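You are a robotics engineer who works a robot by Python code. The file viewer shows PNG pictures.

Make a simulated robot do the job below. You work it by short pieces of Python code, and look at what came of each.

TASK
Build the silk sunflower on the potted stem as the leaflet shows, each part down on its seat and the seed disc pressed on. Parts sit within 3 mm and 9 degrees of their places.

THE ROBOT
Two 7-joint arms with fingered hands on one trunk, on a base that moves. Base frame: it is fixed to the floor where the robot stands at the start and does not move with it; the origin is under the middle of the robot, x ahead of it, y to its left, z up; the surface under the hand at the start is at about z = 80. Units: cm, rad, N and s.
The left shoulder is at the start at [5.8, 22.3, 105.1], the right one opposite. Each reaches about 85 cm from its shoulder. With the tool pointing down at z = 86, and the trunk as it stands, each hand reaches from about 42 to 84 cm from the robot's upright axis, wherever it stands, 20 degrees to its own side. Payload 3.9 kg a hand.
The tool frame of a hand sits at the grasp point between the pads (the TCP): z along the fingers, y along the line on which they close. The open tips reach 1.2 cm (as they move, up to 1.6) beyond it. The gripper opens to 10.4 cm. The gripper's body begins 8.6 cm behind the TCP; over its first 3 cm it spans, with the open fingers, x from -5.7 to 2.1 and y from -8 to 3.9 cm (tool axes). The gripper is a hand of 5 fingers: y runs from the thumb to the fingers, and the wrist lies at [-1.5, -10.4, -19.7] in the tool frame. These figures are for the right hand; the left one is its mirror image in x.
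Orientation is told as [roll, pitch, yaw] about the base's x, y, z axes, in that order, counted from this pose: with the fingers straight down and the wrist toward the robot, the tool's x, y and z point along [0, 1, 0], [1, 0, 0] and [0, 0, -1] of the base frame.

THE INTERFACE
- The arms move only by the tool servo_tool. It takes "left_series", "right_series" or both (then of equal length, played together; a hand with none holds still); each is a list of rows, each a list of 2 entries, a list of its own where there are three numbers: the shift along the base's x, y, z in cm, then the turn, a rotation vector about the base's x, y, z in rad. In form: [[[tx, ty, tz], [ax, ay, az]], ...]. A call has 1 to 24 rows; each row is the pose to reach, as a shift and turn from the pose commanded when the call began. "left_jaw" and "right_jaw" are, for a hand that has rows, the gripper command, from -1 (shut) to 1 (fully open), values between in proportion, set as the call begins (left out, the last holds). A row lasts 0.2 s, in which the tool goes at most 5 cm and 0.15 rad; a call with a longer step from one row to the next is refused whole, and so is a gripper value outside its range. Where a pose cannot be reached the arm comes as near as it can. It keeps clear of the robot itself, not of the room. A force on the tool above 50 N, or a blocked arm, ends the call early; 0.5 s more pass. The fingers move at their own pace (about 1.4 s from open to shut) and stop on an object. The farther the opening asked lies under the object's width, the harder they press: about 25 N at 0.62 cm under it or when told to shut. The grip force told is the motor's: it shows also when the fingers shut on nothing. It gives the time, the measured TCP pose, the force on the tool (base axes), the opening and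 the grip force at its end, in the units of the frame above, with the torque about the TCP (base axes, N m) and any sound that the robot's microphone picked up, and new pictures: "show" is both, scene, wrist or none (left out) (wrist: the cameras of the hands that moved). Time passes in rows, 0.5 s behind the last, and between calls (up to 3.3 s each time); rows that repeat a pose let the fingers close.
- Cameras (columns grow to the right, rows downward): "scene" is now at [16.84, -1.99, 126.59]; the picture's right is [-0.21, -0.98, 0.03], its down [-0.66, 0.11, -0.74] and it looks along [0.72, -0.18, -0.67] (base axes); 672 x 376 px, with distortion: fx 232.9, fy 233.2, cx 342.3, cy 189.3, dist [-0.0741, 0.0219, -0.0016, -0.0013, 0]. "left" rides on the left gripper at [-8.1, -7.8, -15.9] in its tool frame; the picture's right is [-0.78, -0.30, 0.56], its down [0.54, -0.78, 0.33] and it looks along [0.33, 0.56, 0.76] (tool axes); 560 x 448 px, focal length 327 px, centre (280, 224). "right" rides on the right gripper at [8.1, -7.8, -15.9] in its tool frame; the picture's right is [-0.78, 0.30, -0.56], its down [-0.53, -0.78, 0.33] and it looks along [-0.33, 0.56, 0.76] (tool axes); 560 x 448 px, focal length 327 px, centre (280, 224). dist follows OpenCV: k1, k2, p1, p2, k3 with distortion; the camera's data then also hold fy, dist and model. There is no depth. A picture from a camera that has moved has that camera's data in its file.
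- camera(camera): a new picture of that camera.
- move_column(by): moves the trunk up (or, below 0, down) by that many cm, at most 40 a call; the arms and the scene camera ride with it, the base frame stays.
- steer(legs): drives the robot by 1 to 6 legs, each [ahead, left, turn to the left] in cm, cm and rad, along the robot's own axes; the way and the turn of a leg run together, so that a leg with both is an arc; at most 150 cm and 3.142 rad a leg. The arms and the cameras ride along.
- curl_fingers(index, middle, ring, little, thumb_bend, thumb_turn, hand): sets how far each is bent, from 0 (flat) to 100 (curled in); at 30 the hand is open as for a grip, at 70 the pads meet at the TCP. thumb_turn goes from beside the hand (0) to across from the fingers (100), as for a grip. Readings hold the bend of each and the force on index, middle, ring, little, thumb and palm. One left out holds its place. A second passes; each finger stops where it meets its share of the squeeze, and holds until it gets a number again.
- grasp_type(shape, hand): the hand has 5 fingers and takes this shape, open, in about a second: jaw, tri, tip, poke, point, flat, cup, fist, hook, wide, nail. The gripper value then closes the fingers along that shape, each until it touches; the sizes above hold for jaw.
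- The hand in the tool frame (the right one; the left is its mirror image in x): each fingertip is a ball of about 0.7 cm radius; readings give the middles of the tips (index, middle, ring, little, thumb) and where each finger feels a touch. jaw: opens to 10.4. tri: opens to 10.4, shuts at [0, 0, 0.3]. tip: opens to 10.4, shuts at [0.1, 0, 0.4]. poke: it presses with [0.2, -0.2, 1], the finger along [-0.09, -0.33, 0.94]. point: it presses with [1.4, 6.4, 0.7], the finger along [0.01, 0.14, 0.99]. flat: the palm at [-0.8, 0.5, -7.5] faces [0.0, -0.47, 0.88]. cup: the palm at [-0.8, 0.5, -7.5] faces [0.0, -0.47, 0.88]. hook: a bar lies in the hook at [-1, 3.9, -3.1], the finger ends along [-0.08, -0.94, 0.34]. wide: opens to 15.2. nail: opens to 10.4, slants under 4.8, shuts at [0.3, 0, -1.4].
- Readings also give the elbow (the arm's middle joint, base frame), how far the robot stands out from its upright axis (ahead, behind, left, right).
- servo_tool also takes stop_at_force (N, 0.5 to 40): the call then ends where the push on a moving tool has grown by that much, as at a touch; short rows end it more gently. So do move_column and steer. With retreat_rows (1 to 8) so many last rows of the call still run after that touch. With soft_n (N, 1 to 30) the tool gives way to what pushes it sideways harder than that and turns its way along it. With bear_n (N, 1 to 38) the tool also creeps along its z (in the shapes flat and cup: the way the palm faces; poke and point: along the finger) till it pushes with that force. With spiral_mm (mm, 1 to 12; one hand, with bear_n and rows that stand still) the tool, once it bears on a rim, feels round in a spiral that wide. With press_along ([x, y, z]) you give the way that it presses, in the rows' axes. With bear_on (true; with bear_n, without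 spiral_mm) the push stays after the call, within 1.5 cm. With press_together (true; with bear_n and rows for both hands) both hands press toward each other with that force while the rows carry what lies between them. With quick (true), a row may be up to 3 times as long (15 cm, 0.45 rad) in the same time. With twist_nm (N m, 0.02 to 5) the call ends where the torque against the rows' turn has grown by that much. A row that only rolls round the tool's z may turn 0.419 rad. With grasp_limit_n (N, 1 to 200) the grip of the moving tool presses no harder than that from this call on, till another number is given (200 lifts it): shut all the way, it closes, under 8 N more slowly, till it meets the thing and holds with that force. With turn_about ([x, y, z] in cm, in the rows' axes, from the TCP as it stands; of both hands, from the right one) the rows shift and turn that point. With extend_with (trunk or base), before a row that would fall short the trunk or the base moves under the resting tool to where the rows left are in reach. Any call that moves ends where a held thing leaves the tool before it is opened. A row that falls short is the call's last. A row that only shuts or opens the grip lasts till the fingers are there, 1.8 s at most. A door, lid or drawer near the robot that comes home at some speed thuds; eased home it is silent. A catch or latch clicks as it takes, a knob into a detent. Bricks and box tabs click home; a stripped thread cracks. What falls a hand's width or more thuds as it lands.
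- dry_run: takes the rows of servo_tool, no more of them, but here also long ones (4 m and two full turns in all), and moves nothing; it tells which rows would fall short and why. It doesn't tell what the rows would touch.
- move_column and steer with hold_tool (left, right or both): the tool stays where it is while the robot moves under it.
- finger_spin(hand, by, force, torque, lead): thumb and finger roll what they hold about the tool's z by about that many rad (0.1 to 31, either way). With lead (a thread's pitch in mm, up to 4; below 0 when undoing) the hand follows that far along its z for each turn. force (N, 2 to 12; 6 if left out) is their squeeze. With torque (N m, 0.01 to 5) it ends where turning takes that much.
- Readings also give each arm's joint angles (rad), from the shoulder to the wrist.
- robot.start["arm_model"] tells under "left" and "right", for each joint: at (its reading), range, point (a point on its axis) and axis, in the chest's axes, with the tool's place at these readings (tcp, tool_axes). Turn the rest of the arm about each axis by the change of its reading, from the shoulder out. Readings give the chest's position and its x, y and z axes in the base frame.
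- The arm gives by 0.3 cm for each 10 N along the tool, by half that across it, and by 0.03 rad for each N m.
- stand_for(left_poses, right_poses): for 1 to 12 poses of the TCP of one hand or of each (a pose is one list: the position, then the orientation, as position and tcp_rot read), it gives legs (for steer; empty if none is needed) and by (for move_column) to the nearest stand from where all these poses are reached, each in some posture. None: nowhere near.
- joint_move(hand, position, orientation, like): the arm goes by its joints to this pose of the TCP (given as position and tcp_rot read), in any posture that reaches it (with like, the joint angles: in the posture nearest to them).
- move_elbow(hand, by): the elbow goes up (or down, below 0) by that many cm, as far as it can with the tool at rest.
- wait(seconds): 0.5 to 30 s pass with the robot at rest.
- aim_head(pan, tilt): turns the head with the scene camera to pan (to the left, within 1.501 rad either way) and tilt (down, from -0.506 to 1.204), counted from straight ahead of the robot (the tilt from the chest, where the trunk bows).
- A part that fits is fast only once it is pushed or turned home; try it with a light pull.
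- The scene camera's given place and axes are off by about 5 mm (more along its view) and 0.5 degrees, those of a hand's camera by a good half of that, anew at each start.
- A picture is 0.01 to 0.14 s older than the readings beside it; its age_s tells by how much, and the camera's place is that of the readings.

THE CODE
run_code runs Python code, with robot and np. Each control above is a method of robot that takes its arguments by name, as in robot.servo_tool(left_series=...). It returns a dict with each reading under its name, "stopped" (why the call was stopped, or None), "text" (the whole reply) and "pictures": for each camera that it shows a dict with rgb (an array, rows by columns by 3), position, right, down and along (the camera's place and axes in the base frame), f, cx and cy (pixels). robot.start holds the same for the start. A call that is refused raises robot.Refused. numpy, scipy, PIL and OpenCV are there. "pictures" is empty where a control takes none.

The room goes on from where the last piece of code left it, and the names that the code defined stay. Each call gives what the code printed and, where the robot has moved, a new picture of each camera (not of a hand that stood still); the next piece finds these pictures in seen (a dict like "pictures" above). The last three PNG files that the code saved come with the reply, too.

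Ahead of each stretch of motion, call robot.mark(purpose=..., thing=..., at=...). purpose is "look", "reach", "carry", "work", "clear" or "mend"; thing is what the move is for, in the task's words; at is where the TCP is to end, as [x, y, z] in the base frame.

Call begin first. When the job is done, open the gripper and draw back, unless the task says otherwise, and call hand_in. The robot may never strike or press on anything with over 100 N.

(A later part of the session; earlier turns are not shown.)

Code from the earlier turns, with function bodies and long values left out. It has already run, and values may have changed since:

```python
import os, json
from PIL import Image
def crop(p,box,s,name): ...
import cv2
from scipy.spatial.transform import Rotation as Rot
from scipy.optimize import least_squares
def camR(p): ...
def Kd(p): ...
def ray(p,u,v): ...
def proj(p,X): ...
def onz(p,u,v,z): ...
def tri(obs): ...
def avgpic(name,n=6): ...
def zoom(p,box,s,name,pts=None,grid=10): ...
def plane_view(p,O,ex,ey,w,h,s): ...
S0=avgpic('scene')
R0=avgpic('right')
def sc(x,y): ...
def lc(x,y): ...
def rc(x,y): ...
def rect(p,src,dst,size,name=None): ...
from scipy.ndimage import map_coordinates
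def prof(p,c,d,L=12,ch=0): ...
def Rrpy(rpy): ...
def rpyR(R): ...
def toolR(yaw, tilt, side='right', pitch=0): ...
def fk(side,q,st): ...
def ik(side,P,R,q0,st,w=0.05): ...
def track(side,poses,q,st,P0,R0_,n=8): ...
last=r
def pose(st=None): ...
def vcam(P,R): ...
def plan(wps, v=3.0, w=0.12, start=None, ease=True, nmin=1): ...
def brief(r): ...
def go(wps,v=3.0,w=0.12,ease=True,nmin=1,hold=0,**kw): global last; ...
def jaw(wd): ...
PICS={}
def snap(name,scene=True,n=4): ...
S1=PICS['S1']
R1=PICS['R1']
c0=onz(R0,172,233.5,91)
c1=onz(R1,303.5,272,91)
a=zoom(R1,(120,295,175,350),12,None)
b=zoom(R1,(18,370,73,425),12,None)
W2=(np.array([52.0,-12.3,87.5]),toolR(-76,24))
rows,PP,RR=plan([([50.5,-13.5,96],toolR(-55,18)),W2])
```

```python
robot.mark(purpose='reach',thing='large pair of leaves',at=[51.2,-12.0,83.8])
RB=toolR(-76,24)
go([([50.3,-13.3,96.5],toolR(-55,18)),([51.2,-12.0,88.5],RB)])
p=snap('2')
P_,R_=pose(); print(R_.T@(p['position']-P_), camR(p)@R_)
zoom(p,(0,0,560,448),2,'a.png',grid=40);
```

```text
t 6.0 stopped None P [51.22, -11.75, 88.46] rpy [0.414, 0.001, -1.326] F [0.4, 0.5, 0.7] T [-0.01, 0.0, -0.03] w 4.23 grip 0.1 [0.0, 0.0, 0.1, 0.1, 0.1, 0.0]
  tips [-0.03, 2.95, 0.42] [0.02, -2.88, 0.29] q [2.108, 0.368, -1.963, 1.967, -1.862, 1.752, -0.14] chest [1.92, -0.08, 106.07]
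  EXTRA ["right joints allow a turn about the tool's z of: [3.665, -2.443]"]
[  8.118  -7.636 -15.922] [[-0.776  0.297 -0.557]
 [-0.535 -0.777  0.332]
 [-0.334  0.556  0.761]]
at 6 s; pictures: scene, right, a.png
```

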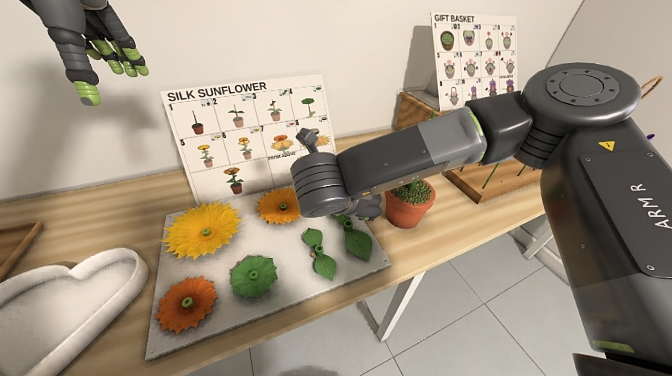

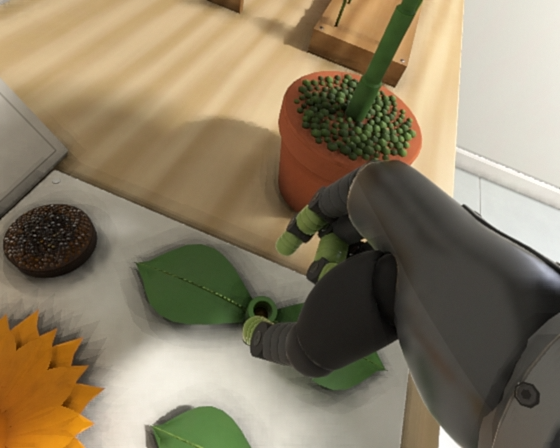

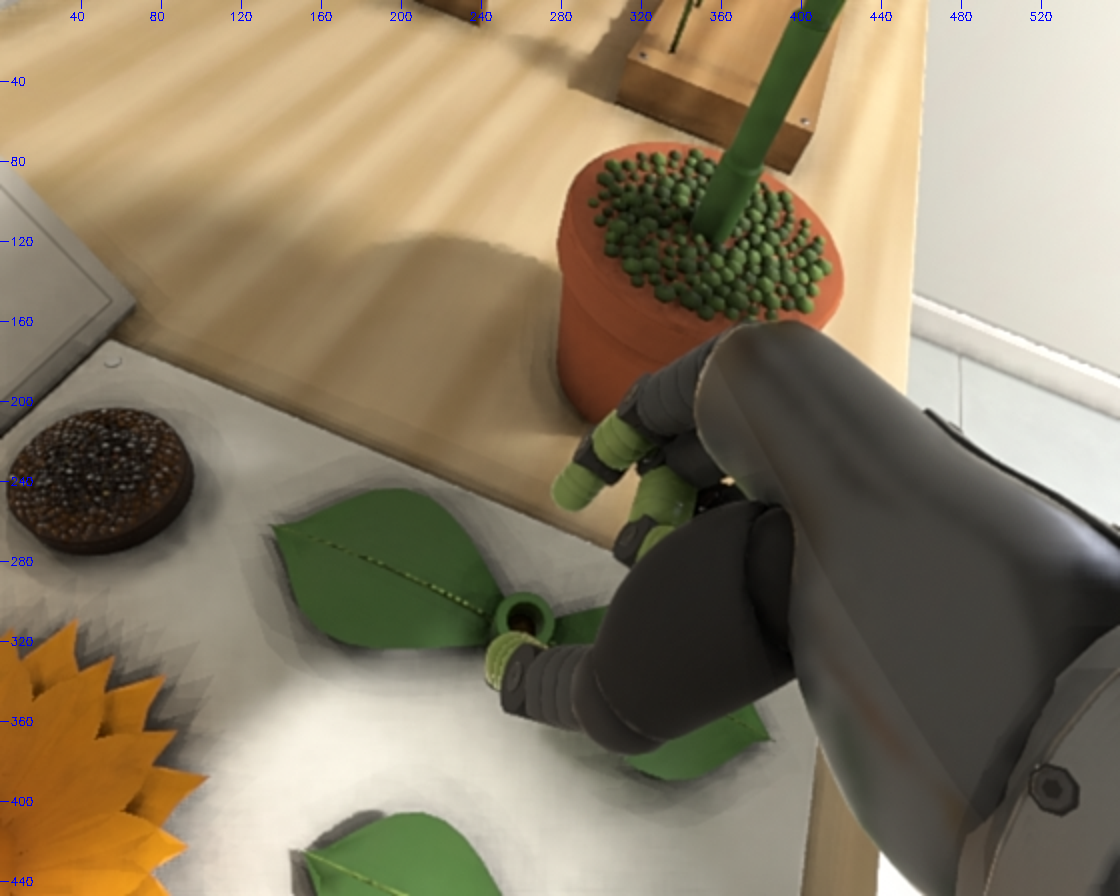

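```python
R2=PICS['R2'];S2=PICS['S2']
sift=cv2.SIFT_create(contrastThreshold=0.012,edgeThreshold=12,enable_precise_upscale=True) if 'enable_precise_upscale' in (cv2.SIFT_create.__doc__ or '') else cv2.SIFT_create(contrastThreshold=0.012)
print(cv2.__version__, 'enable_precise_upscale' in (cv2.SIFT_create.__doc__ or ''))
import os; print(os.cpu_count())
a=zoom(R2,(235,280,295,340),11,None); b=zoom(R2,(30,135,90,195),11,None)
c=zoom(R2,(110,240,170,300),11,None); d=zoom(R2,(340,340,400,400),11,None)
Image.fromarray(np.vstack([np.hstack([a,b]),np.hstack([c,d])])).save('a.png')
a=zoom(R1,(115,135,175,195),11,None); b=zoom(R1,(165,385,225,445),11,None)
c=zoom(R1,(95,210,155,270),11,None); d=zoom(R1,(5,200,65,260),11,None)
Image.fromarray(np.vstack([np.hstack([a,b]),np.hstack([c,d])])).save('b.png')
print(tri([(R1,146.5,320),(R2,262,310)]),tri([(R1,123,235.5),(R2,136,262.5)]),tri([(R1,170,423),(R2,384,369)]),tri([(R1,140.3,163.7),(R2,56,180)]))
```

```text
4.12.0 True
2
(array([ 51.364, -12.028,  83.188]), [array([-0.15,  0.3 ]), array([-0.16, -0.42])]) (array([61.182, -9.792, 82.472]), [array([0.05, 0.86]), array([-1.08, -0.83])]) (array([ 41.386, -14.103,  81.767]), [array([-0.2 ,  0.29]), array([-0.11, -0.41])]) (array([ 72.267, -11.848,  81.126]), [array([0.12, 0.21]), array([-0.39, -0.15])])
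at 6 s; pictures: a.png, b.png
```

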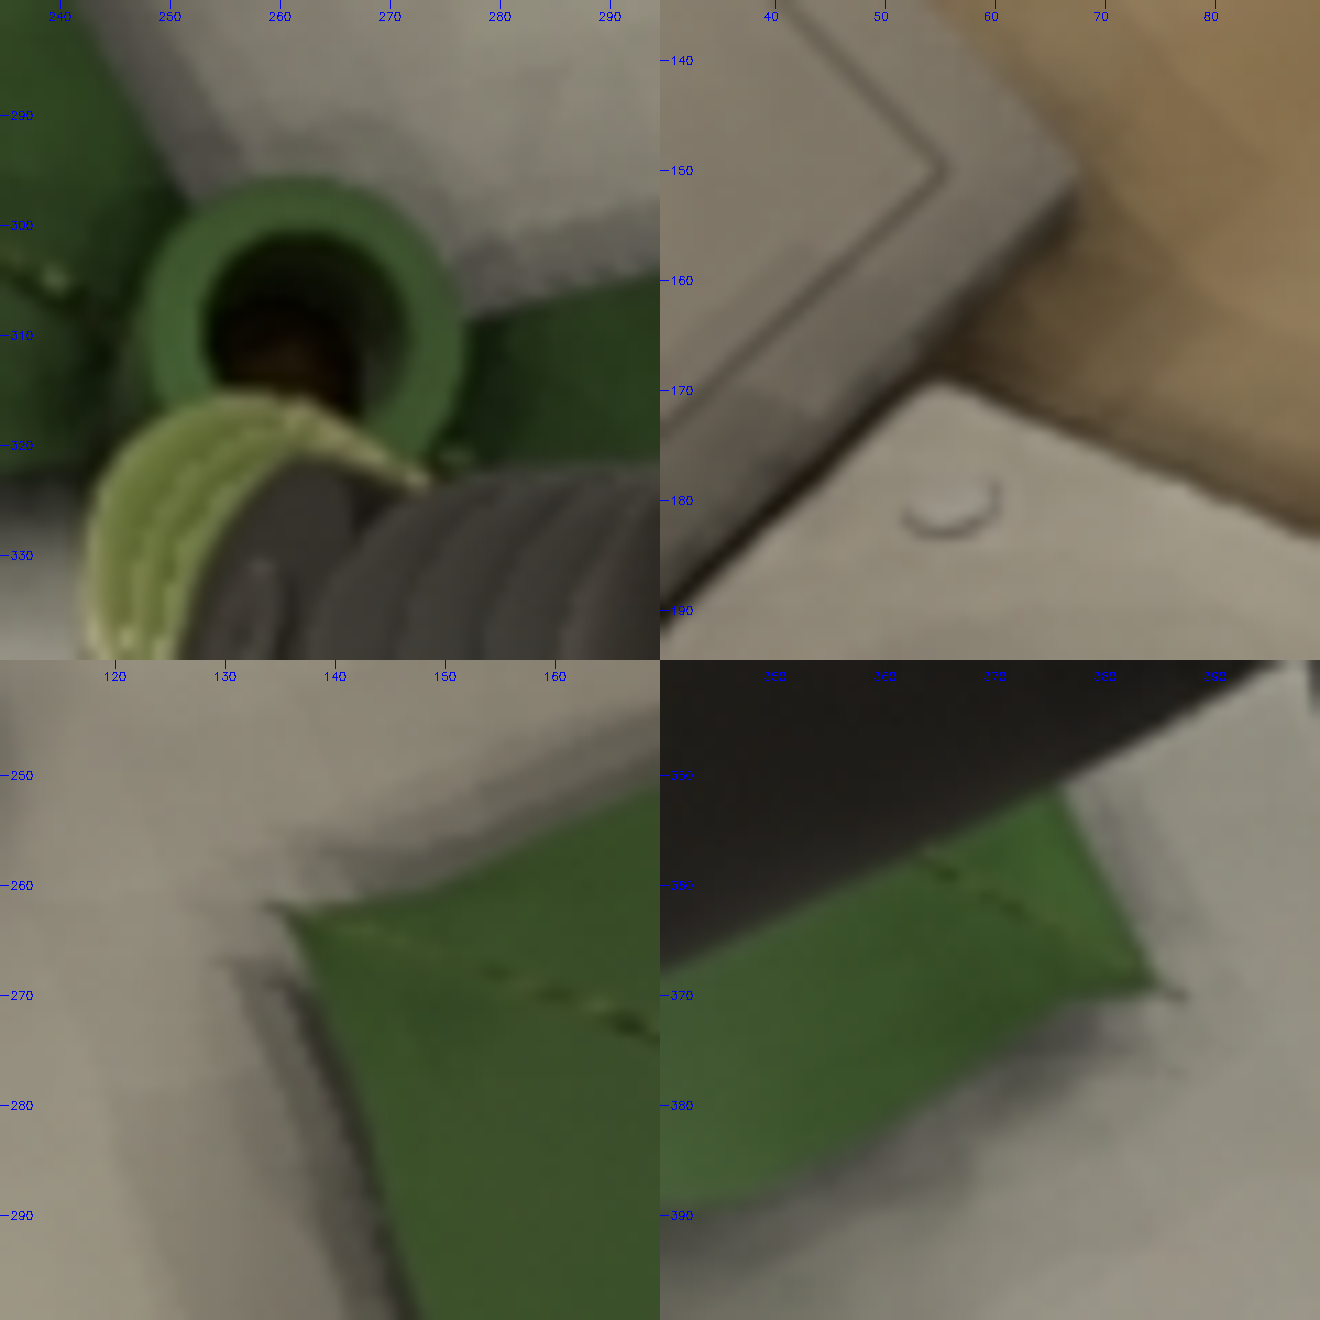

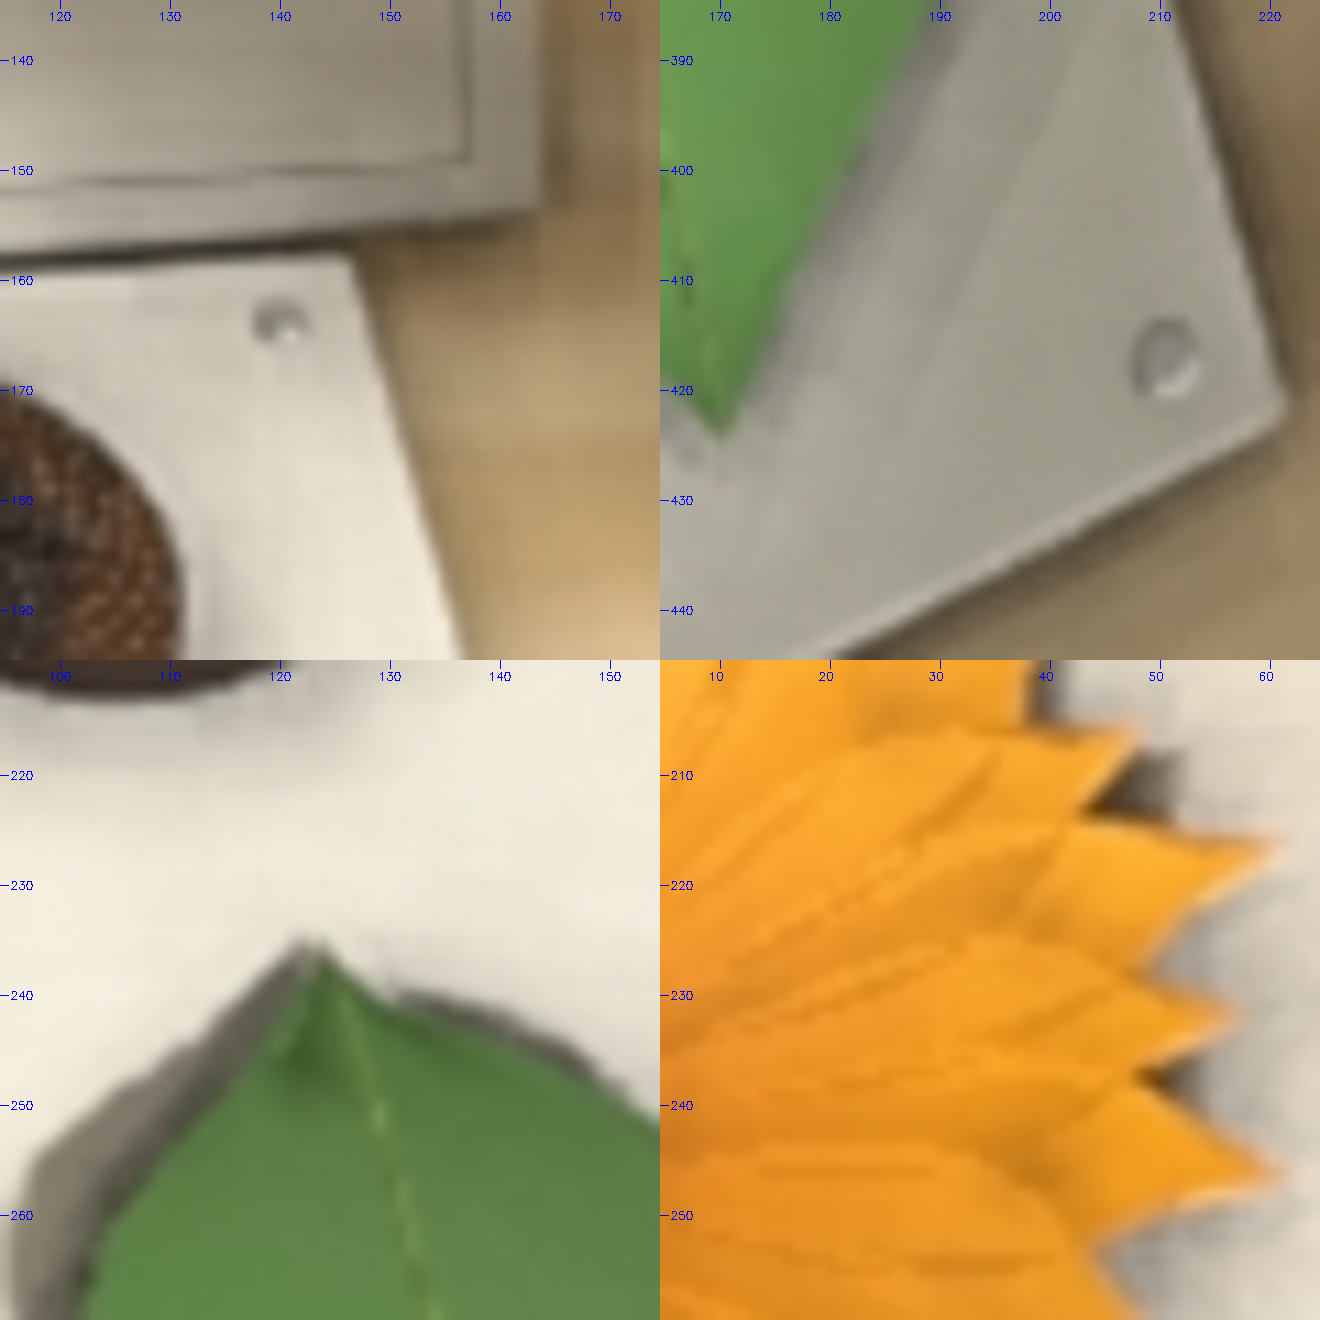

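```python
import itertools
from scipy.sparse import lil_matrix
HANDPOLY=np.array([(275,232),(345,160),(400,155),(470,200),(560,250),(560,448),(455,448),(395,350),(320,382),(240,362),(238,315),(295,315),(303,270),(275,258)],np.int32)
def feats(p):
    if 'kp' in p: return
    g=cv2.cvtColor(p['rgb'],cv2.COLOR_RGB2GRAY); m=np.full(g.shape,255,np.uint8)
    if p['cam']=='right': cv2.fillPoly(m,[HANDPOLY],0)
    if p['cam']=='left': cv2.fillPoly(m,[np.c_[559-HANDPOLY[:,0],HANDPOLY[:,1]].astype(np.int32)],0)
    if 'mask' in p: m&=p['mask']
    k,d=sift.detectAndCompute(g,m)
    d=np.sqrt(d/(d.sum(1,keepdims=True)+1e-9))
    p['kp']=np.array([x.pt for x in k]); p['ks']=np.array([x.size for x in k]); p['de']=d
def rays(p,uv):
    K,d=Kd(p); n=cv2.undistortPoints(np.asarray(uv,float).reshape(-1,1,2),K,d)[:,0]
    r=np.c_[n,np.ones(len(n))]@camR(p); return r/np.linalg.norm(r,axis=1,keepdims=True)
def match(a,b,tol=0.02,ratio=.75,dmax=.55):
    feats(a);feats(b); ra=rays(a,a['kp']); rb=rays(b,b['kp']); t=b['position']-a['position']
    if np.linalg.norm(t)<1e-3: t=t+1e-2
    n=np.cross(t,ra); n/=np.linalg.norm(n,axis=1,keepdims=True)
    E=np.abs(n@rb.T); D=np.sqrt(np.maximum(2-2*a['de']@b['de'].T,0)); D[E>tol]=9
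    out=[]
    for i in range(len(ra)):
        j=np.argsort(D[i])[:2]
        if D[i,j[0]]<dmax and D[i,j[0]]<ratio*D[i,j[1]] and D[:,j[0]].argmin()==i:
            X,e=tri([(a,*a['kp'][i]),(b,*b['kp'][j[0]])])
            if (X-a['position'])@ra[i]>8 and 78<X[2]<125 and 25<X[0]<105 and abs(X[1])<90 and a['ks'][i]<12 and b['ks'][j[0]]<12: out.append((i,j[0],X))
    return out
for k in ('S0','R0'):
    p=PICS[k]; m=np.full(p['rgb'].shape[:2],255,np.uint8)
    pp=proj(p,[[62.9+r*np.cos(a),-27.4+r*np.sin(a),z] for a in np.arange(0,6.3,.3) for r,z in ((8,80),(7,92),(1.5,111))])
    cv2.fillPoly(m,[cv2.convexHull(pp.astype(np.int32))],0); p['mask']=m
for a,b in itertools.combinations(PICS,2):
    m=match(PICS[a],PICS[b]); print(a,b,len(m))
```

```text
S0 L0 53
S0 R0 17
S0 R1 23
S0 S1 204
S0 R2 5
S0 S2 179
L0 R0 27
L0 R1 27
L0 S1 60
L0 R2 5
L0 S2 71
R0 R1 84
R0 S1 8
R0 R2 6
R0 S2 31
R1 S1 24
R1 R2 22
R1 S2 33
S1 R2 7
S1 S2 143
R2 S2 4
at 6 s; pictures: none, as the robot has not moved
```

```python
NT={'right':np.array([8.1,-7.78,-15.92]),'left':np.array([-8.1,-7.78,-15.92]),'scene':np.zeros(3)}
def ortho(M):
    U,_,V=np.linalg.svd(M); return U@V
NRr=ortho(np.array([[-0.776,0.296,-0.557],[-0.534,-0.778,0.332],[-0.335,0.556,0.761]]))
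NRl=ortho(NRr*np.array([[1,-1,-1],[-1,1,1],[-1,1,1]]))
NR={'right':NRr.T,'left':NRl.T,'scene':np.eye(3)}   # camera axes (columns) in the carrier frame
def carrier(p):
    c=p['cam']; Rc=ortho(camR(p)).T
    Ra=Rc@NR[c].T; Pa=p['position']-Ra@NT[c]
    if c=='scene': return Pa,Ra
    Pb=np.array(p['st'][c+'_position'],float); Rb=Rrpy(p['st'][c+'_tcp_rot'])
    Rm=ortho(Ra+Rb); Pa=p['position']-Rm@NT[c]
    return (Pa+Pb)/2,Rm
EXT={c:np.zeros(6) for c in NT}; DP={}
def rv(v): return Rot.from_rotvec(v).as_matrix()
def cpose(k,dp=None,ex=None):
    p=PICS[k]; c=p['cam']
    if 'car' not in p: p['car']=carrier(p)
    dp=DP.get(k,np.zeros(6)) if dp is None else dp; ex=EXT[c] if ex is None else ex
    P=p['car'][0]+dp[:3]; R=rv(dp[3:])@p['car'][1]
    return P+R@(NT[c]+ex[:3]), R@rv(ex[3:])@NR[c], P, R
def C(k,dp=None,ex=None):
    c,Rc,P,R=cpose(k,dp,ex); p=PICS[k]
    q={a:p[a] for a in ('rgb','f','cx','cy','fy','dist') if a in p}
    q.update(position=c,right=Rc[:,0],down=Rc[:,1],along=Rc[:,2],P=P,R=R); return q
MATCH={}; MAN={}
def tracks(keys):
    par={}
    def f(x):
        while par.setdefault(x,x)!=x: x=par[x]
        return x
    for a,b in itertools.combinations(keys,2):
        if np.linalg.norm(PICS[a]['position']-PICS[b]['position'])<.3 and False: continue
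        if (a,b) not in MATCH: MATCH[a,b]=match(PICS[a],PICS[b])
        for i,j,X in MATCH[a,b]:
            par[f((a,)+tuple(PICS[a]['kp'][i].round(2)))]=f((b,)+tuple(PICS[b]['kp'][j].round(2)))
    G={}
    for x in list(par): G.setdefault(f(x),[]).append(x)
    T=[]
    for g in G.values():
        ks=[x[0] for x in g]; g=[x for x in g if ks.count(x[0])==1]
        if len(g)<2: continue
        ps=np.array([PICS[x[0]]['position'] for x in g])
        if np.ptp(ps,axis=0).max()<3: continue
        T.append(g)
    return T
def BA(keys=None,iters=12,sp=.05,sr=.0012,verbose=True):
    global PTS
    keys=keys or list(PICS); T=tracks(keys); na=len(T); names=[n for n in MAN if len([o for o in MAN[n] if o[0] in keys])>1]; T+=[[o for o in MAN[n] if o[0] in keys] for n in names]
    cams={k:C(k) for k in keys}
    X=np.array([tri([(cams[k],u,v) for k,u,v in t])[0] for t in T])
    ob={k:([],[]) for k in keys}
    for i,t in enumerate(T):
        for k,u,v in t: ob[k][0].append(i); ob[k][1].append((u,v))
    cs=list(NT); n=6*len(keys)+18
    for it in range(iters):
        sc_=max(.5,4*.6**it)
        U=np.zeros((n,n)); g=np.zeros(n); V=np.zeros((len(T),3,3))+1e-5*np.eye(3); gp=np.zeros((len(T),3)); Wm=np.zeros((len(T),n,3)); res={}
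        for a,k in enumerate(keys):
            dp=DP.setdefault(k,np.zeros(6)); c=PICS[k]['cam']; ex=EXT[c]; ie=6*len(keys)+6*cs.index(c)
            idx=np.r_[6*a:6*a+6,ie:ie+6]
            pw=1/np.r_[[sp]*3,[sr]*3]**2/(2 if c=='scene' else 1); U[idx[:6],idx[:6]]+=pw; g[idx[:6]]-=pw*dp
            I=np.array(ob[k][0],int)
            if not len(I): continue
            uv=np.array(ob[k][1]); cam=C(k); f0=proj(cam,X[I]); r=uv-f0; res[k]=(I,r)
            Jc=np.zeros((len(I),2,12)); Jp=np.zeros((len(I),2,3))
            for j in range(12):
                d=np.zeros(12); d[j]=1e-5; Jc[:,:,j]=(proj(C(k,dp+d[:6],ex+d[6:]),X[I])-f0)/1e-5
            for j in range(3):
                d=np.zeros(3); d[j]=1e-5; Jp[:,:,j]=(proj(cam,X[I]+d)-f0)/1e-5
            e2=(r**2).sum(1); w=1/(1+e2/sc_**2)**np.where(I<na,1.5,.7)/.35**2
            U[np.ix_(idx,idx)]+=np.einsum('n,nai,naj->ij',w,Jc,Jc); g[idx]+=np.einsum('n,nai,na->i',w,Jc,r)
            V[I]+=np.einsum('n,nai,naj->nij',w,Jp,Jp); gp[I]+=np.einsum('n,nai,na->ni',w,Jp,r)
            Wm[np.ix_(I,idx)]+=np.einsum('n,nai,naj->nij',w,Jc,Jp)
        for j,c in enumerate(cs):
            ie=6*len(keys)+6*j; pw=1/(np.r_[[.45]*3,[.008]*3] if c=='scene' else np.r_[[.25]*3,[.004]*3])**2
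            U[np.arange(ie,ie+6),np.arange(ie,ie+6)]+=pw; g[ie:ie+6]-=pw*EXT[c]
        Vi=np.linalg.inv(V); Y=Wm@Vi
        Sg=U-Y.transpose(1,0,2).reshape(n,-1)@Wm.transpose(1,0,2).reshape(n,-1).T; d=np.linalg.solve(Sg,g-np.einsum('nij,nj->i',Y,gp))
        X+=np.clip(np.einsum('nij,nj->ni',Vi,gp-np.einsum('nij,i->nj',Wm,d)),-3,3)
        for a,k in enumerate(keys): DP[k]=DP[k]+d[6*a:6*a+6]
        for j,c in enumerate(cs): EXT[c]=EXT[c]+d[6*len(keys)+6*j:][:6]
    sd=np.sqrt(np.diag(np.linalg.inv(Sg)))
    PTS={nm:X[na+i] for i,nm in enumerate(names)}
    if verbose:
        for j,c in enumerate(cs): print(c,EXT[c][:3],EXT[c][3:]*1000,'sd',sd[6*len(keys)+6*j:][:3],sd[6*len(keys)+6*j:][3:6]*1000)
        for k in (keys if verbose is True else verbose):
            if k in res:
                e=np.linalg.norm(res[k][1],axis=1); print(k,len(e),(e<.7).sum(),np.median(e).round(2),DP[k][:3],DP[k][3:]*1000)
        for i,nm in enumerate(names): print(nm,PTS[nm],[round(float(np.linalg.norm(proj(C(k),PTS[nm])-[u,v])),2) for k,u,v in T[na+i]])
    return T,X
MAN['bighub']=[('S0',347.7,221.7),('S1',347.3,225.2),('R1',146.5,320),('R2',262.4,309.9)]
MAN['smallhub']=[('S0',318,246.8),('R1',50,397.3)]
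MAN['bigtipF']=[('R1',123.6,235.3),('R2',135.3,262.3)]
MAN['bigtipN']=[('R1',170,424.5),('R2',385,369.2)]
MAN['screwFR']=[('R1',140.2,164),('R2',56.1,180.3),('R0',82.6,142.2)]
MAN['screwNR']=[('R1',210.7,417.2),('S0',385.5,259.5)]
MAN['leafletframe']=[('R1',157.2,149.2),('R2',55.5,150.2),('R0',109.2,139.2)]
MAN['traycorner']=[('R1',146.5,157.6),('R2',54.8,168.8),('R0',93,140)]
MAN['orangehub']=[('S0',282.1,204.3),('L0',499.2,217.4)]
MAN['yellowhub']=[('S0',204.5,229.8),('L0',399.4,313)]
MAN['redhub']=[('S0',185.3,300.6),('L0',469.8,445)]
T,X=BA()
```

```text
right [-0.032 -0.039  0.206] [-1.234  0.689 -2.199] sd [0.094 0.086 0.166] [1.442 1.621 2.403]
left [-0.186 -0.217 -0.183] [ 0.596 -0.886  5.062] sd [0.124 0.126 0.166] [2.143 1.956 2.518]
scene [-0.301  0.523 -0.015] [-5.822  4.035 -0.54 ] sd [0.137 0.179 0.184] [2.02  2.003 2.44 ]
S0 111 96 0.18 [ 0.004  0.002 -0.006] [-0.359  0.048  0.088]
L0 150 126 0.09 [-0.009 -0.007  0.007] [-0.047  0.007 -0.463]
R0 146 128 0.09 [ 0.046 -0.009 -0.026] [ 0.289  0.086 -0.405]
R1 180 150 0.09 [-0.054  0.012  0.01 ] [-0.426  0.112  0.516]
S1 96 70 0.19 [-0.011  0.024  0.007] [-0.058  0.147 -0.36 ]
R2 49 46 0.05 [0.019 0.001 0.013] [-0.192 -0.223 -0.011]
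S2 127 93 0.21 [-0.    -0.018 -0.01 ] [0.337 0.086 0.144]
bighub [ 51.376 -12.007  82.864] [0.38, 0.01, 0.12, 0.11]
smallhub [45.631 -4.115 82.932] [0.05, 0.02]
bigtipF [61.401 -9.79  81.843] [0.42, 0.21]
bigtipN [ 41.22  -14.166  81.244] [0.29, 0.22]
screwFR [ 72.166 -11.716  81.05 ] [0.11, 0.17, 0.26]
screwNR [ 40.928 -18.307  80.948] [0.09, 0.22]
leafletframe [ 74.874 -13.918  81.083] [0.05, 0.06, 0.19]
traycorner [ 73.294 -12.495  81.02 ] [0.16, 0.18, 0.4]
orangehub [61.014  3.35  81.856] [0.06, 0.03]
yellowhub [55.697 21.676 81.73 ] [0.06, 0.04]
redhub [38.832 21.819 81.729] [0.22, 0.16]
at 6 s; pictures: none, as the robot has not moved
```

```python
def here(k):
    c=C(k); return c['P'],c['R']
def go(wps,v=3.0,w=0.12,ease=True,nmin=1,hold=0,start=None,**kw):
    global last,CMD
    rows,PP,RR=plan(wps,v,w,ease=ease,nmin=nmin,start=start or CMD); rows+= [rows[-1]]*hold
    assert len(rows)<=24,len(rows)
    last=robot.servo_tool(right_series=rows,**kw); brief(last)
    CMD=(PP[-1],RR[-1]) if not last['stopped'] else pose()
    print('  cmd',CMD[0],rpyR(CMD[1]))
    return last
def grip(val,limit=None,n=1,**kw):
    global last
    if limit: kw['grasp_limit_n']=limit
    last=robot.servo_tool(right_series=[[[0,0,0],[0,0,0]]]*n,right_jaw=val,**kw); brief(last); return last
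CMD=here('R2'); print(CMD[0],rpyR(CMD[1]))
RB=toolR(-76,24)
tgt=np.array([51.376,-12.007,82.1])-RB@[0,0,0.35]
go([(tgt,RB)],v=1.5,stop_at_force=6)
if not last['stopped']:
    grip(-1,12)
p=snap('3')
zoom(p,(200,220,340,360),8,'a.png');
```

```text
[ 51.271 -11.819  88.478] [ 0.415  0.    -1.325]
t 9.6 stopped None P [51.05, -12.44, 82.3] rpy [0.42, -0.004, -1.331] F [0.1, -0.2, 0.7] T [0.02, 0.02, -0.02] w 4.23 grip 0.0 [0.0, 0.0, 0.0, 0.0, 0.0, 0.0]
  tips [-0.03, 2.95, 0.42] [0.02, -2.88, 0.29] q [1.991, 0.346, -2.044, 1.963, -1.983, 1.709, -0.047] chest [1.95, -0.07, 106.07]
  EXTRA ["right joints allow a turn about the tool's z of: [3.665, -1.222]"]
  cmd [ 51.238 -12.041  82.42 ] [ 0.419  0.    -1.326]
t 11.8 stopped None P [51.06, -12.41, 82.31] rpy [0.42, -0.004, -1.331] F [0.5, 0.5, -0.1] T [0.01, 0.03, -0.02] w 1.76 grip 12.2 [10.5, 0.0, 0.1, 0.0, 10.7, 0.0]
  tips [0.05, 1.22, 0.27] [0.01, -1.77, 0.34] q [1.991, 0.346, -2.042, 1.962, -1.981, 1.709, -0.047] chest [1.95, -0.07, 106.07]
  EXTRA ['left_mean force: [0.12, 0.23, -0.05]', 'right_mean force: [-0.2, 0.23, 0.13]', 'right_touch: [[-0.03, 0.77, 0.28], -, -, -, [0.09, -1.34, 0.33]]', "right joints allow a turn about the tool's z of: [3.665, -1.222]"]
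at 12 s; pictures: scene, right, a.png
```

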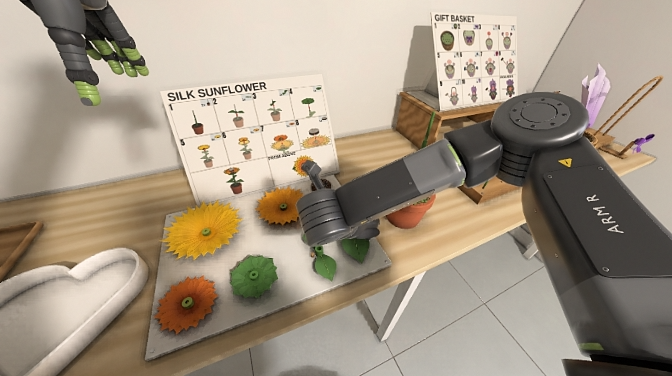

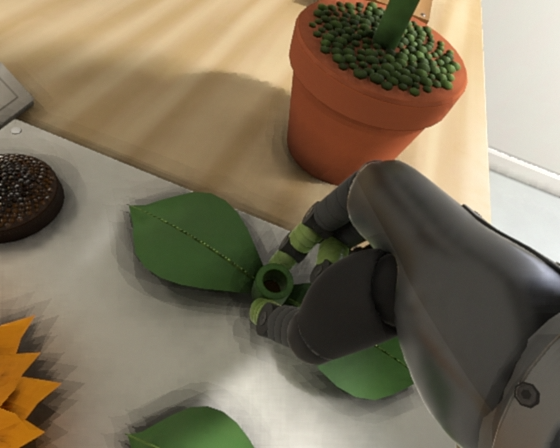

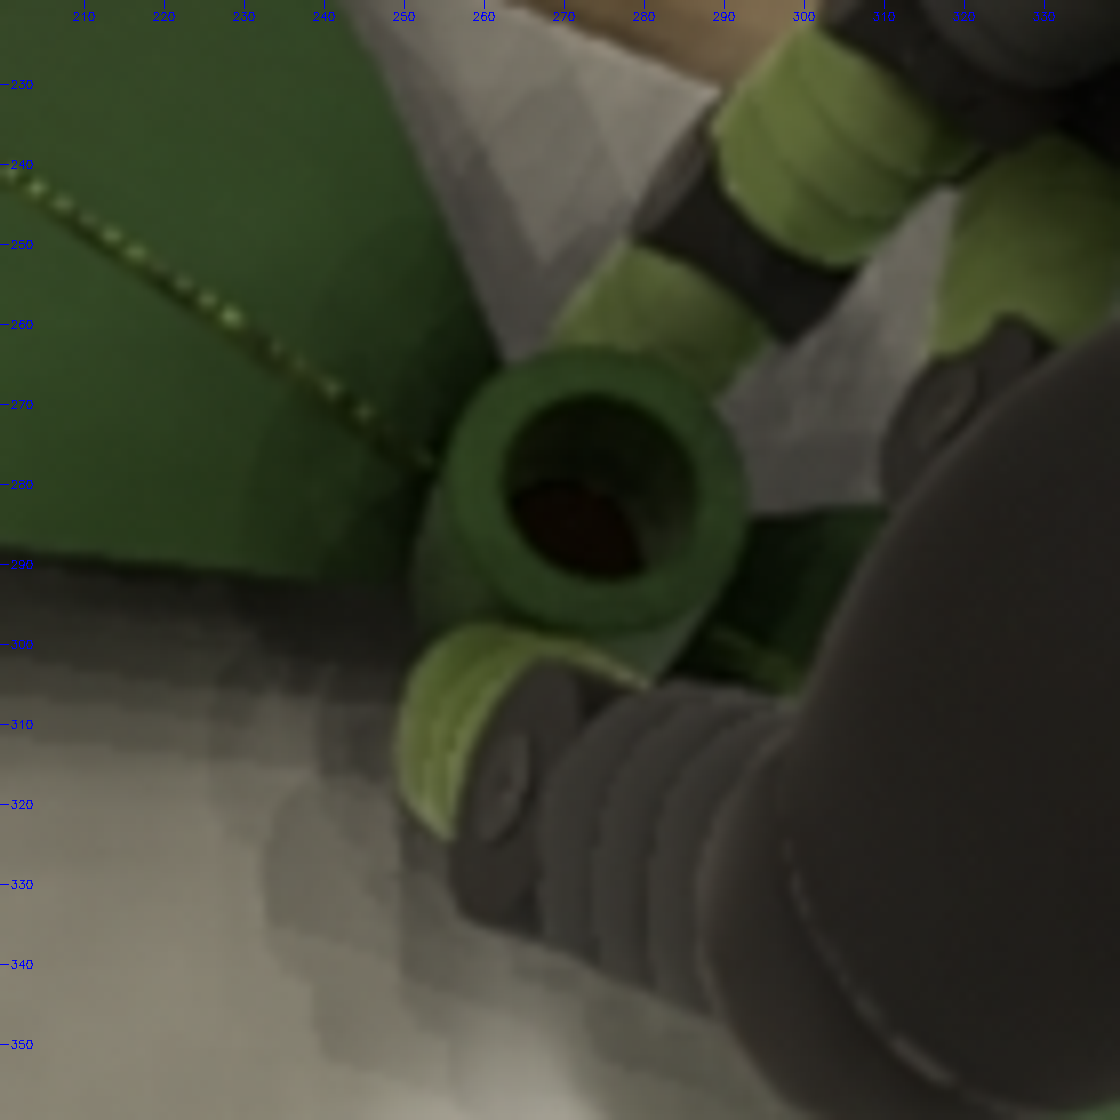

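```python
def fitring(p,c0,radii,n=72,win=2.5,chan=None,sel=None,sign=None,iters=3,normal=(0,0,1),show=None,fixr=False,s=10):
    """fit concentric 3D circles (plane through c0) to image edges; returns centre, radii, rms"""
    nrm=np.array(normal,float); e1=np.cross(nrm,[0,1,0]); e1/=np.linalg.norm(e1); e2=np.cross(nrm,e1); e1=-e1; e2=-e2
    img=p['rgb'].astype(float); g=img@np.array(chan if chan is not None else [.3,.5,.2])
    c=np.array(c0,float); radii=list(radii); th=np.arange(n)*2*np.pi/n
    for it in range(iters):
        E=[]
        for j,r in enumerate(radii):
            for a in th:
                if sel and not sel[j](np.degrees(a)): continue
                d=np.cos(a)*e1+np.sin(a)*e2; u=proj(p,c+r*d); tg=proj(p,c+r*(np.cos(a+.01)*e1+np.sin(a+.01)*e2))-u
                nn=np.array([tg[1],-tg[0]]); nn/=np.linalg.norm(nn)
                if nn@(proj(p,c+1.01*r*d)-u)<0: nn=-nn
                t=np.arange(-win,win+.01,.1); f=lambda t:map_coordinates(g,[u[1]+t*nn[1],u[0]+t*nn[0]],order=1)
                dv=f(t+.7)-f(t-.7); dv=np.abs(dv) if not sign or not sign[j] else dv*sign[j]
                i=dv.argmax()
                if i in (0,len(t)-1) or dv[i]<3: continue
                wv=np.maximum(dv-.6*dv[i],0)*(np.abs(t-t[i])<1.5); E.append((j,u+nn*(wv@t)/wv.sum()))
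        J=np.array([e[0] for e in E]); UV=np.array([e[1] for e in E]); rr=rays(p,UV)
        Q=p['position']+rr*(((c-p['position'])@nrm)/(rr@nrm))[:,None]; q=np.c_[(Q-c)@e1,(Q-c)@e2]
        sol=least_squares(lambda x:np.r_[np.linalg.norm(q-x[:2],axis=1)-x[2:][J],(100 if fixr else 1e-3)*(x[2:]-radii)],np.r_[0,0,radii],loss='cauchy',f_scale=.02)
        c=c+sol.x[0]*e1+sol.x[1]*e2; radii=list(sol.x[2:])
    if show:
        u=proj(p,c); Rr=int(np.abs(UV-u).max()+8); x0,y0=int(u[0])-Rr,int(u[1])-Rr
        im=zoom(p,(x0,y0,x0+2*Rr,y0+2*Rr),s,None,pts=UV)
        for r in radii:
            w=proj(p,c+r*(np.cos(th)[:,None]*e1+np.sin(th)[:,None]*e2))
            for a,b in w: cv2.circle(im,(int((a-x0+.5)*s),int((b-y0+.5)*s)),1,(0,255,255),-1)
        Image.fromarray(im).save(show)
    return c,np.array(radii),np.median(np.abs(sol.fun[:len(J)])),proj(p,c)
T,X=BA(verbose=['R0','R1','R2','R3'])
for k in ('R0','R1','R2','R3'):
    s_=PICS[k]['st']; P,R=here(k); Pf,Rf,_=fk('right',s_['right_joint angles'],s_)
    print(k,'BA',P,'read',np.array(s_['right_position'])-P,'cam',PICS[k]['position']-R@NT['right']-P,'fk',Pf-P)
for k in ('R1','R2'): print(k,fitring(C(k),PTS['bighub'],[.66,1.03],sign=[1,0],sel=[lambda a:True,lambda a:True]))
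c=C('R3'); h=fitring(c,onz(c,274.5,280.3,82.88),[.66,1.03],sign=[1,0],show='a.png'); print(h)
print('in tool',c['R'].T@(h[0]-c['P']))
print(onz(c,129,205,81.8))
```

```text
right [-0.012 -0.18   0.213] [-3.009  0.299 -3.796] sd [0.089 0.081 0.164] [1.443 1.509 2.4  ]
left [-0.125 -0.242 -0.152] [ 1.232 -2.52   5.112] sd [0.118 0.12  0.165] [2.023 1.926 2.489]
scene [-0.369  0.464 -0.037] [-6.403  5.046 -2.135] sd [0.135 0.149 0.174] [1.624 1.934 2.395]
R0 152 135 0.1 [ 0.034  0.002 -0.027] [ 0.475 -0.282 -0.174]
R1 206 166 0.09 [-0.049 -0.016  0.008] [-0.217  0.678  0.169]
R2 133 99 0.17 [-0.013 -0.065  0.044] [-0.442  0.602 -0.756]
R3 94 90 0.08 [ 0.04   0.079 -0.027] [-0.268 -0.817  0.946]
bighub [ 51.328 -11.978  82.939] [0.47, 0.1, 0.29, 0.18]
smallhub [45.567 -4.114 83.058] [0.12, 0.04]
bigtipF [61.33  -9.757 81.936] [0.28, 0.15]
bigtipN [ 41.175 -14.149  81.303] [0.3, 0.23]
screwFR [ 72.043 -11.67   81.179] [0.1, 0.19, 0.32]
screwNR [ 40.893 -18.27   81.076] [0.12, 0.29]
leafletframe [ 74.746 -13.865  81.212] [0.02, 0.07, 0.17]
traycorner [ 73.167 -12.446  81.151] [0.17, 0.18, 0.36]
orangehub [60.908  3.348 81.968] [0.06, 0.03]
yellowhub [55.602 21.627 81.825] [0.1, 0.07]
redhub [38.785 21.774 81.83 ] [0.33, 0.23]
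R0 BA [ 53.975 -32.014 111.442] read [-0.035  0.074  0.018] cam [-0.03  -0.073  0.034] fk [-0.281 -0.048  0.182]
R1 BA [ 48.988 -17.425 103.657] read [ 0.012  0.025 -0.007] cam [ 0.075  0.005 -0.011] fk [-0.307  0.065  0.218]
R2 BA [ 51.238 -11.885  88.51 ] read [-0.018  0.135 -0.05 ] cam [ 0.028 -0.013 -0.036] fk [-0.329 -0.101  0.184]
R3 BA [ 51.098 -12.281  82.282] read [-0.038 -0.129  0.028] cam [-0.02  -0.033  0.029] fk [-0.262 -0.118  0.272]
R1 (array([ 51.295, -11.999,  82.939]), array([0.673, 1.081]), np.float64(0.008085162592499251), array([146.64 , 320.021]))
R2 (array([ 51.354, -11.983,  82.939]), array([0.69 , 1.077]), np.float64(0.00835140036166826), array([262.312, 309.605]))
(array([ 51.299, -12.037,  82.88 ]), array([0.706, 1.094]), np.float64(0.007404273045850451), array([274.565, 280.267]))
in tool [ 0.476 -0.187 -0.443]
[ 61.522 -11.356  81.8  ]
at 12 s; pictures: a.png
```

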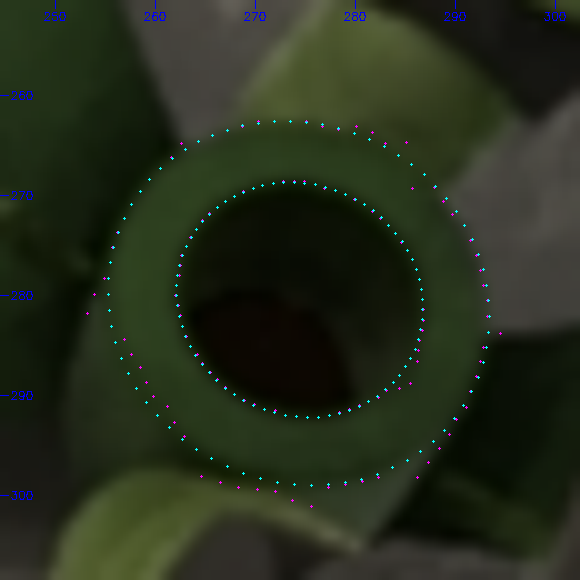

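```python
def setmask(k,polys):
    p=PICS[k]; m=p.get('mask',np.full(p['rgb'].shape[:2],255,np.uint8))
    for pl in polys: cv2.fillPoly(m,[np.array(pl,np.int32)],0)
    p['mask']=m; p.pop('kp',None)
    for ab in list(MATCH):
        if k in ab: del MATCH[ab]
LEAFPOLY=[(115,195),(215,180),(290,240),(430,340),(425,410),(320,410),(235,310),(135,285)]
setmask('R3',[LEAFPOLY])
T,X=BA(verbose=['R0','R1','R2','R3'],sp=.08,sr=.0015)
def report(keys):
  for k in keys:
    s_=PICS[k]['st']; P,R=here(k); Pf,Rf,_=fk('right',s_['right_joint angles'],s_)
    print(k,'BA',P,'read',np.array(s_['right_position'])-P,'cam',PICS[k]['position']-R@NT['right']-P,'fk',Pf-P)
report(['R0','R1','R2','R3'])
for nm,s,r in [('tip',(410.6,91),(250.3,151.7)),('sh3',(404.8,118),(216.8,186.2)),('sh2',(401,136.8),(196.5,206.7)),('sh1',(397.3,154),(180.3,223.3)),('base',(395.5,164),(172,233.5))]:
    print(nm,tri([(C('S0'),*s),(C('R0'),*r)]))
a=zoom(PICS['S3'],(400,100,460,170),12,None,pts=proj(C('S3'),[[53.3,-27.4,z] for z in (110,104,99)])); b=zoom(PICS['R2'],(335,0,425,140),6,None,pts=proj(C('R2'),[[53.3,-27.4,z] for z in (91,94,99)]))
Image.fromarray(np.hstack([a,b])).save('a.png')
```

```text
right [-0.028 -0.121  0.212] [-1.967 -0.113 -3.544] sd [0.105 0.096 0.171] [1.57  1.635 2.511]
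left [-0.11  -0.245 -0.168] [ 1.258 -2.251  4.97 ] sd [0.139 0.138 0.171] [2.196 2.102 2.612]
scene [-0.305  0.43  -0.095] [-7.479  4.766 -2.676] sd [0.15  0.172 0.194] [1.831 2.112 2.556]
R0 152 134 0.09 [ 0.056 -0.005 -0.06 ] [ 0.376 -0.286 -0.314]
R1 206 167 0.09 [-0.068 -0.034  0.022] [-0.231  0.572  0.6  ]
R2 132 98 0.16 [-0.01  -0.062  0.036] [-1.369  0.58  -0.349]
R3 92 87 0.08 [ 0.056  0.101 -0.006] [ 0.713 -0.795  0.417]
bighub [ 51.321 -12.036  82.87 ] [0.5, 0.04, 0.27, 0.16]
smallhub [45.548 -4.161 83.004] [0.14, 0.05]
bigtipF [61.347 -9.809 81.844] [0.28, 0.16]
bigtipN [ 41.149 -14.215  81.246] [0.3, 0.22]
screwFR [ 72.088 -11.72   81.079] [0.15, 0.19, 0.23]
screwNR [ 40.868 -18.345  81.022] [0.13, 0.34]
leafletframe [ 74.792 -13.917  81.117] [0.08, 0.06, 0.22]
traycorner [ 73.214 -12.497  81.05 ] [0.16, 0.17, 0.43]
orangehub [60.927  3.342 81.867] [0.11, 0.05]
yellowhub [55.61  21.669 81.726] [0.08, 0.06]
redhub [38.751 21.816 81.749] [0.32, 0.22]
R0 BA [ 53.997 -32.021 111.409] read [-0.057  0.081  0.051] cam [-0.052 -0.068  0.068] fk [-0.303 -0.041  0.216]
R1 BA [ 48.969 -17.443 103.67 ] read [ 0.031  0.043 -0.02 ] cam [ 0.099  0.024 -0.024] fk [-0.288  0.082  0.205]
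R2 BA [ 51.241 -11.882  88.502] read [-0.021  0.132 -0.042] cam [ 0.029 -0.032 -0.021] fk [-0.332 -0.104  0.191]
R3 BA [ 51.114 -12.259  82.302] read [-0.054 -0.151  0.008] cam [-0.04  -0.038  0.   ] fk [-0.277 -0.14   0.251]
tip (array([ 63.07 , -27.357, 109.365]), [array([0.3 , 0.21]), array([-0.24, -1.07])])
sh3 (array([ 63.216, -27.441, 103.067]), [array([0.1 , 0.06]), array([-0.09, -0.3 ])])
sh2 (array([ 63.175, -27.472,  98.155]), [array([-0.13, -0.07]), array([0.12, 0.36])])
sh1 (array([ 63.199, -27.514,  93.086]), [array([-0.27, -0.14]), array([0.24, 0.67])])
base (array([ 63.083, -27.62 ,  89.928]), [array([-0.22, -0.11]), array([0.19, 0.53])])
at 12 s; pictures: a.png
```

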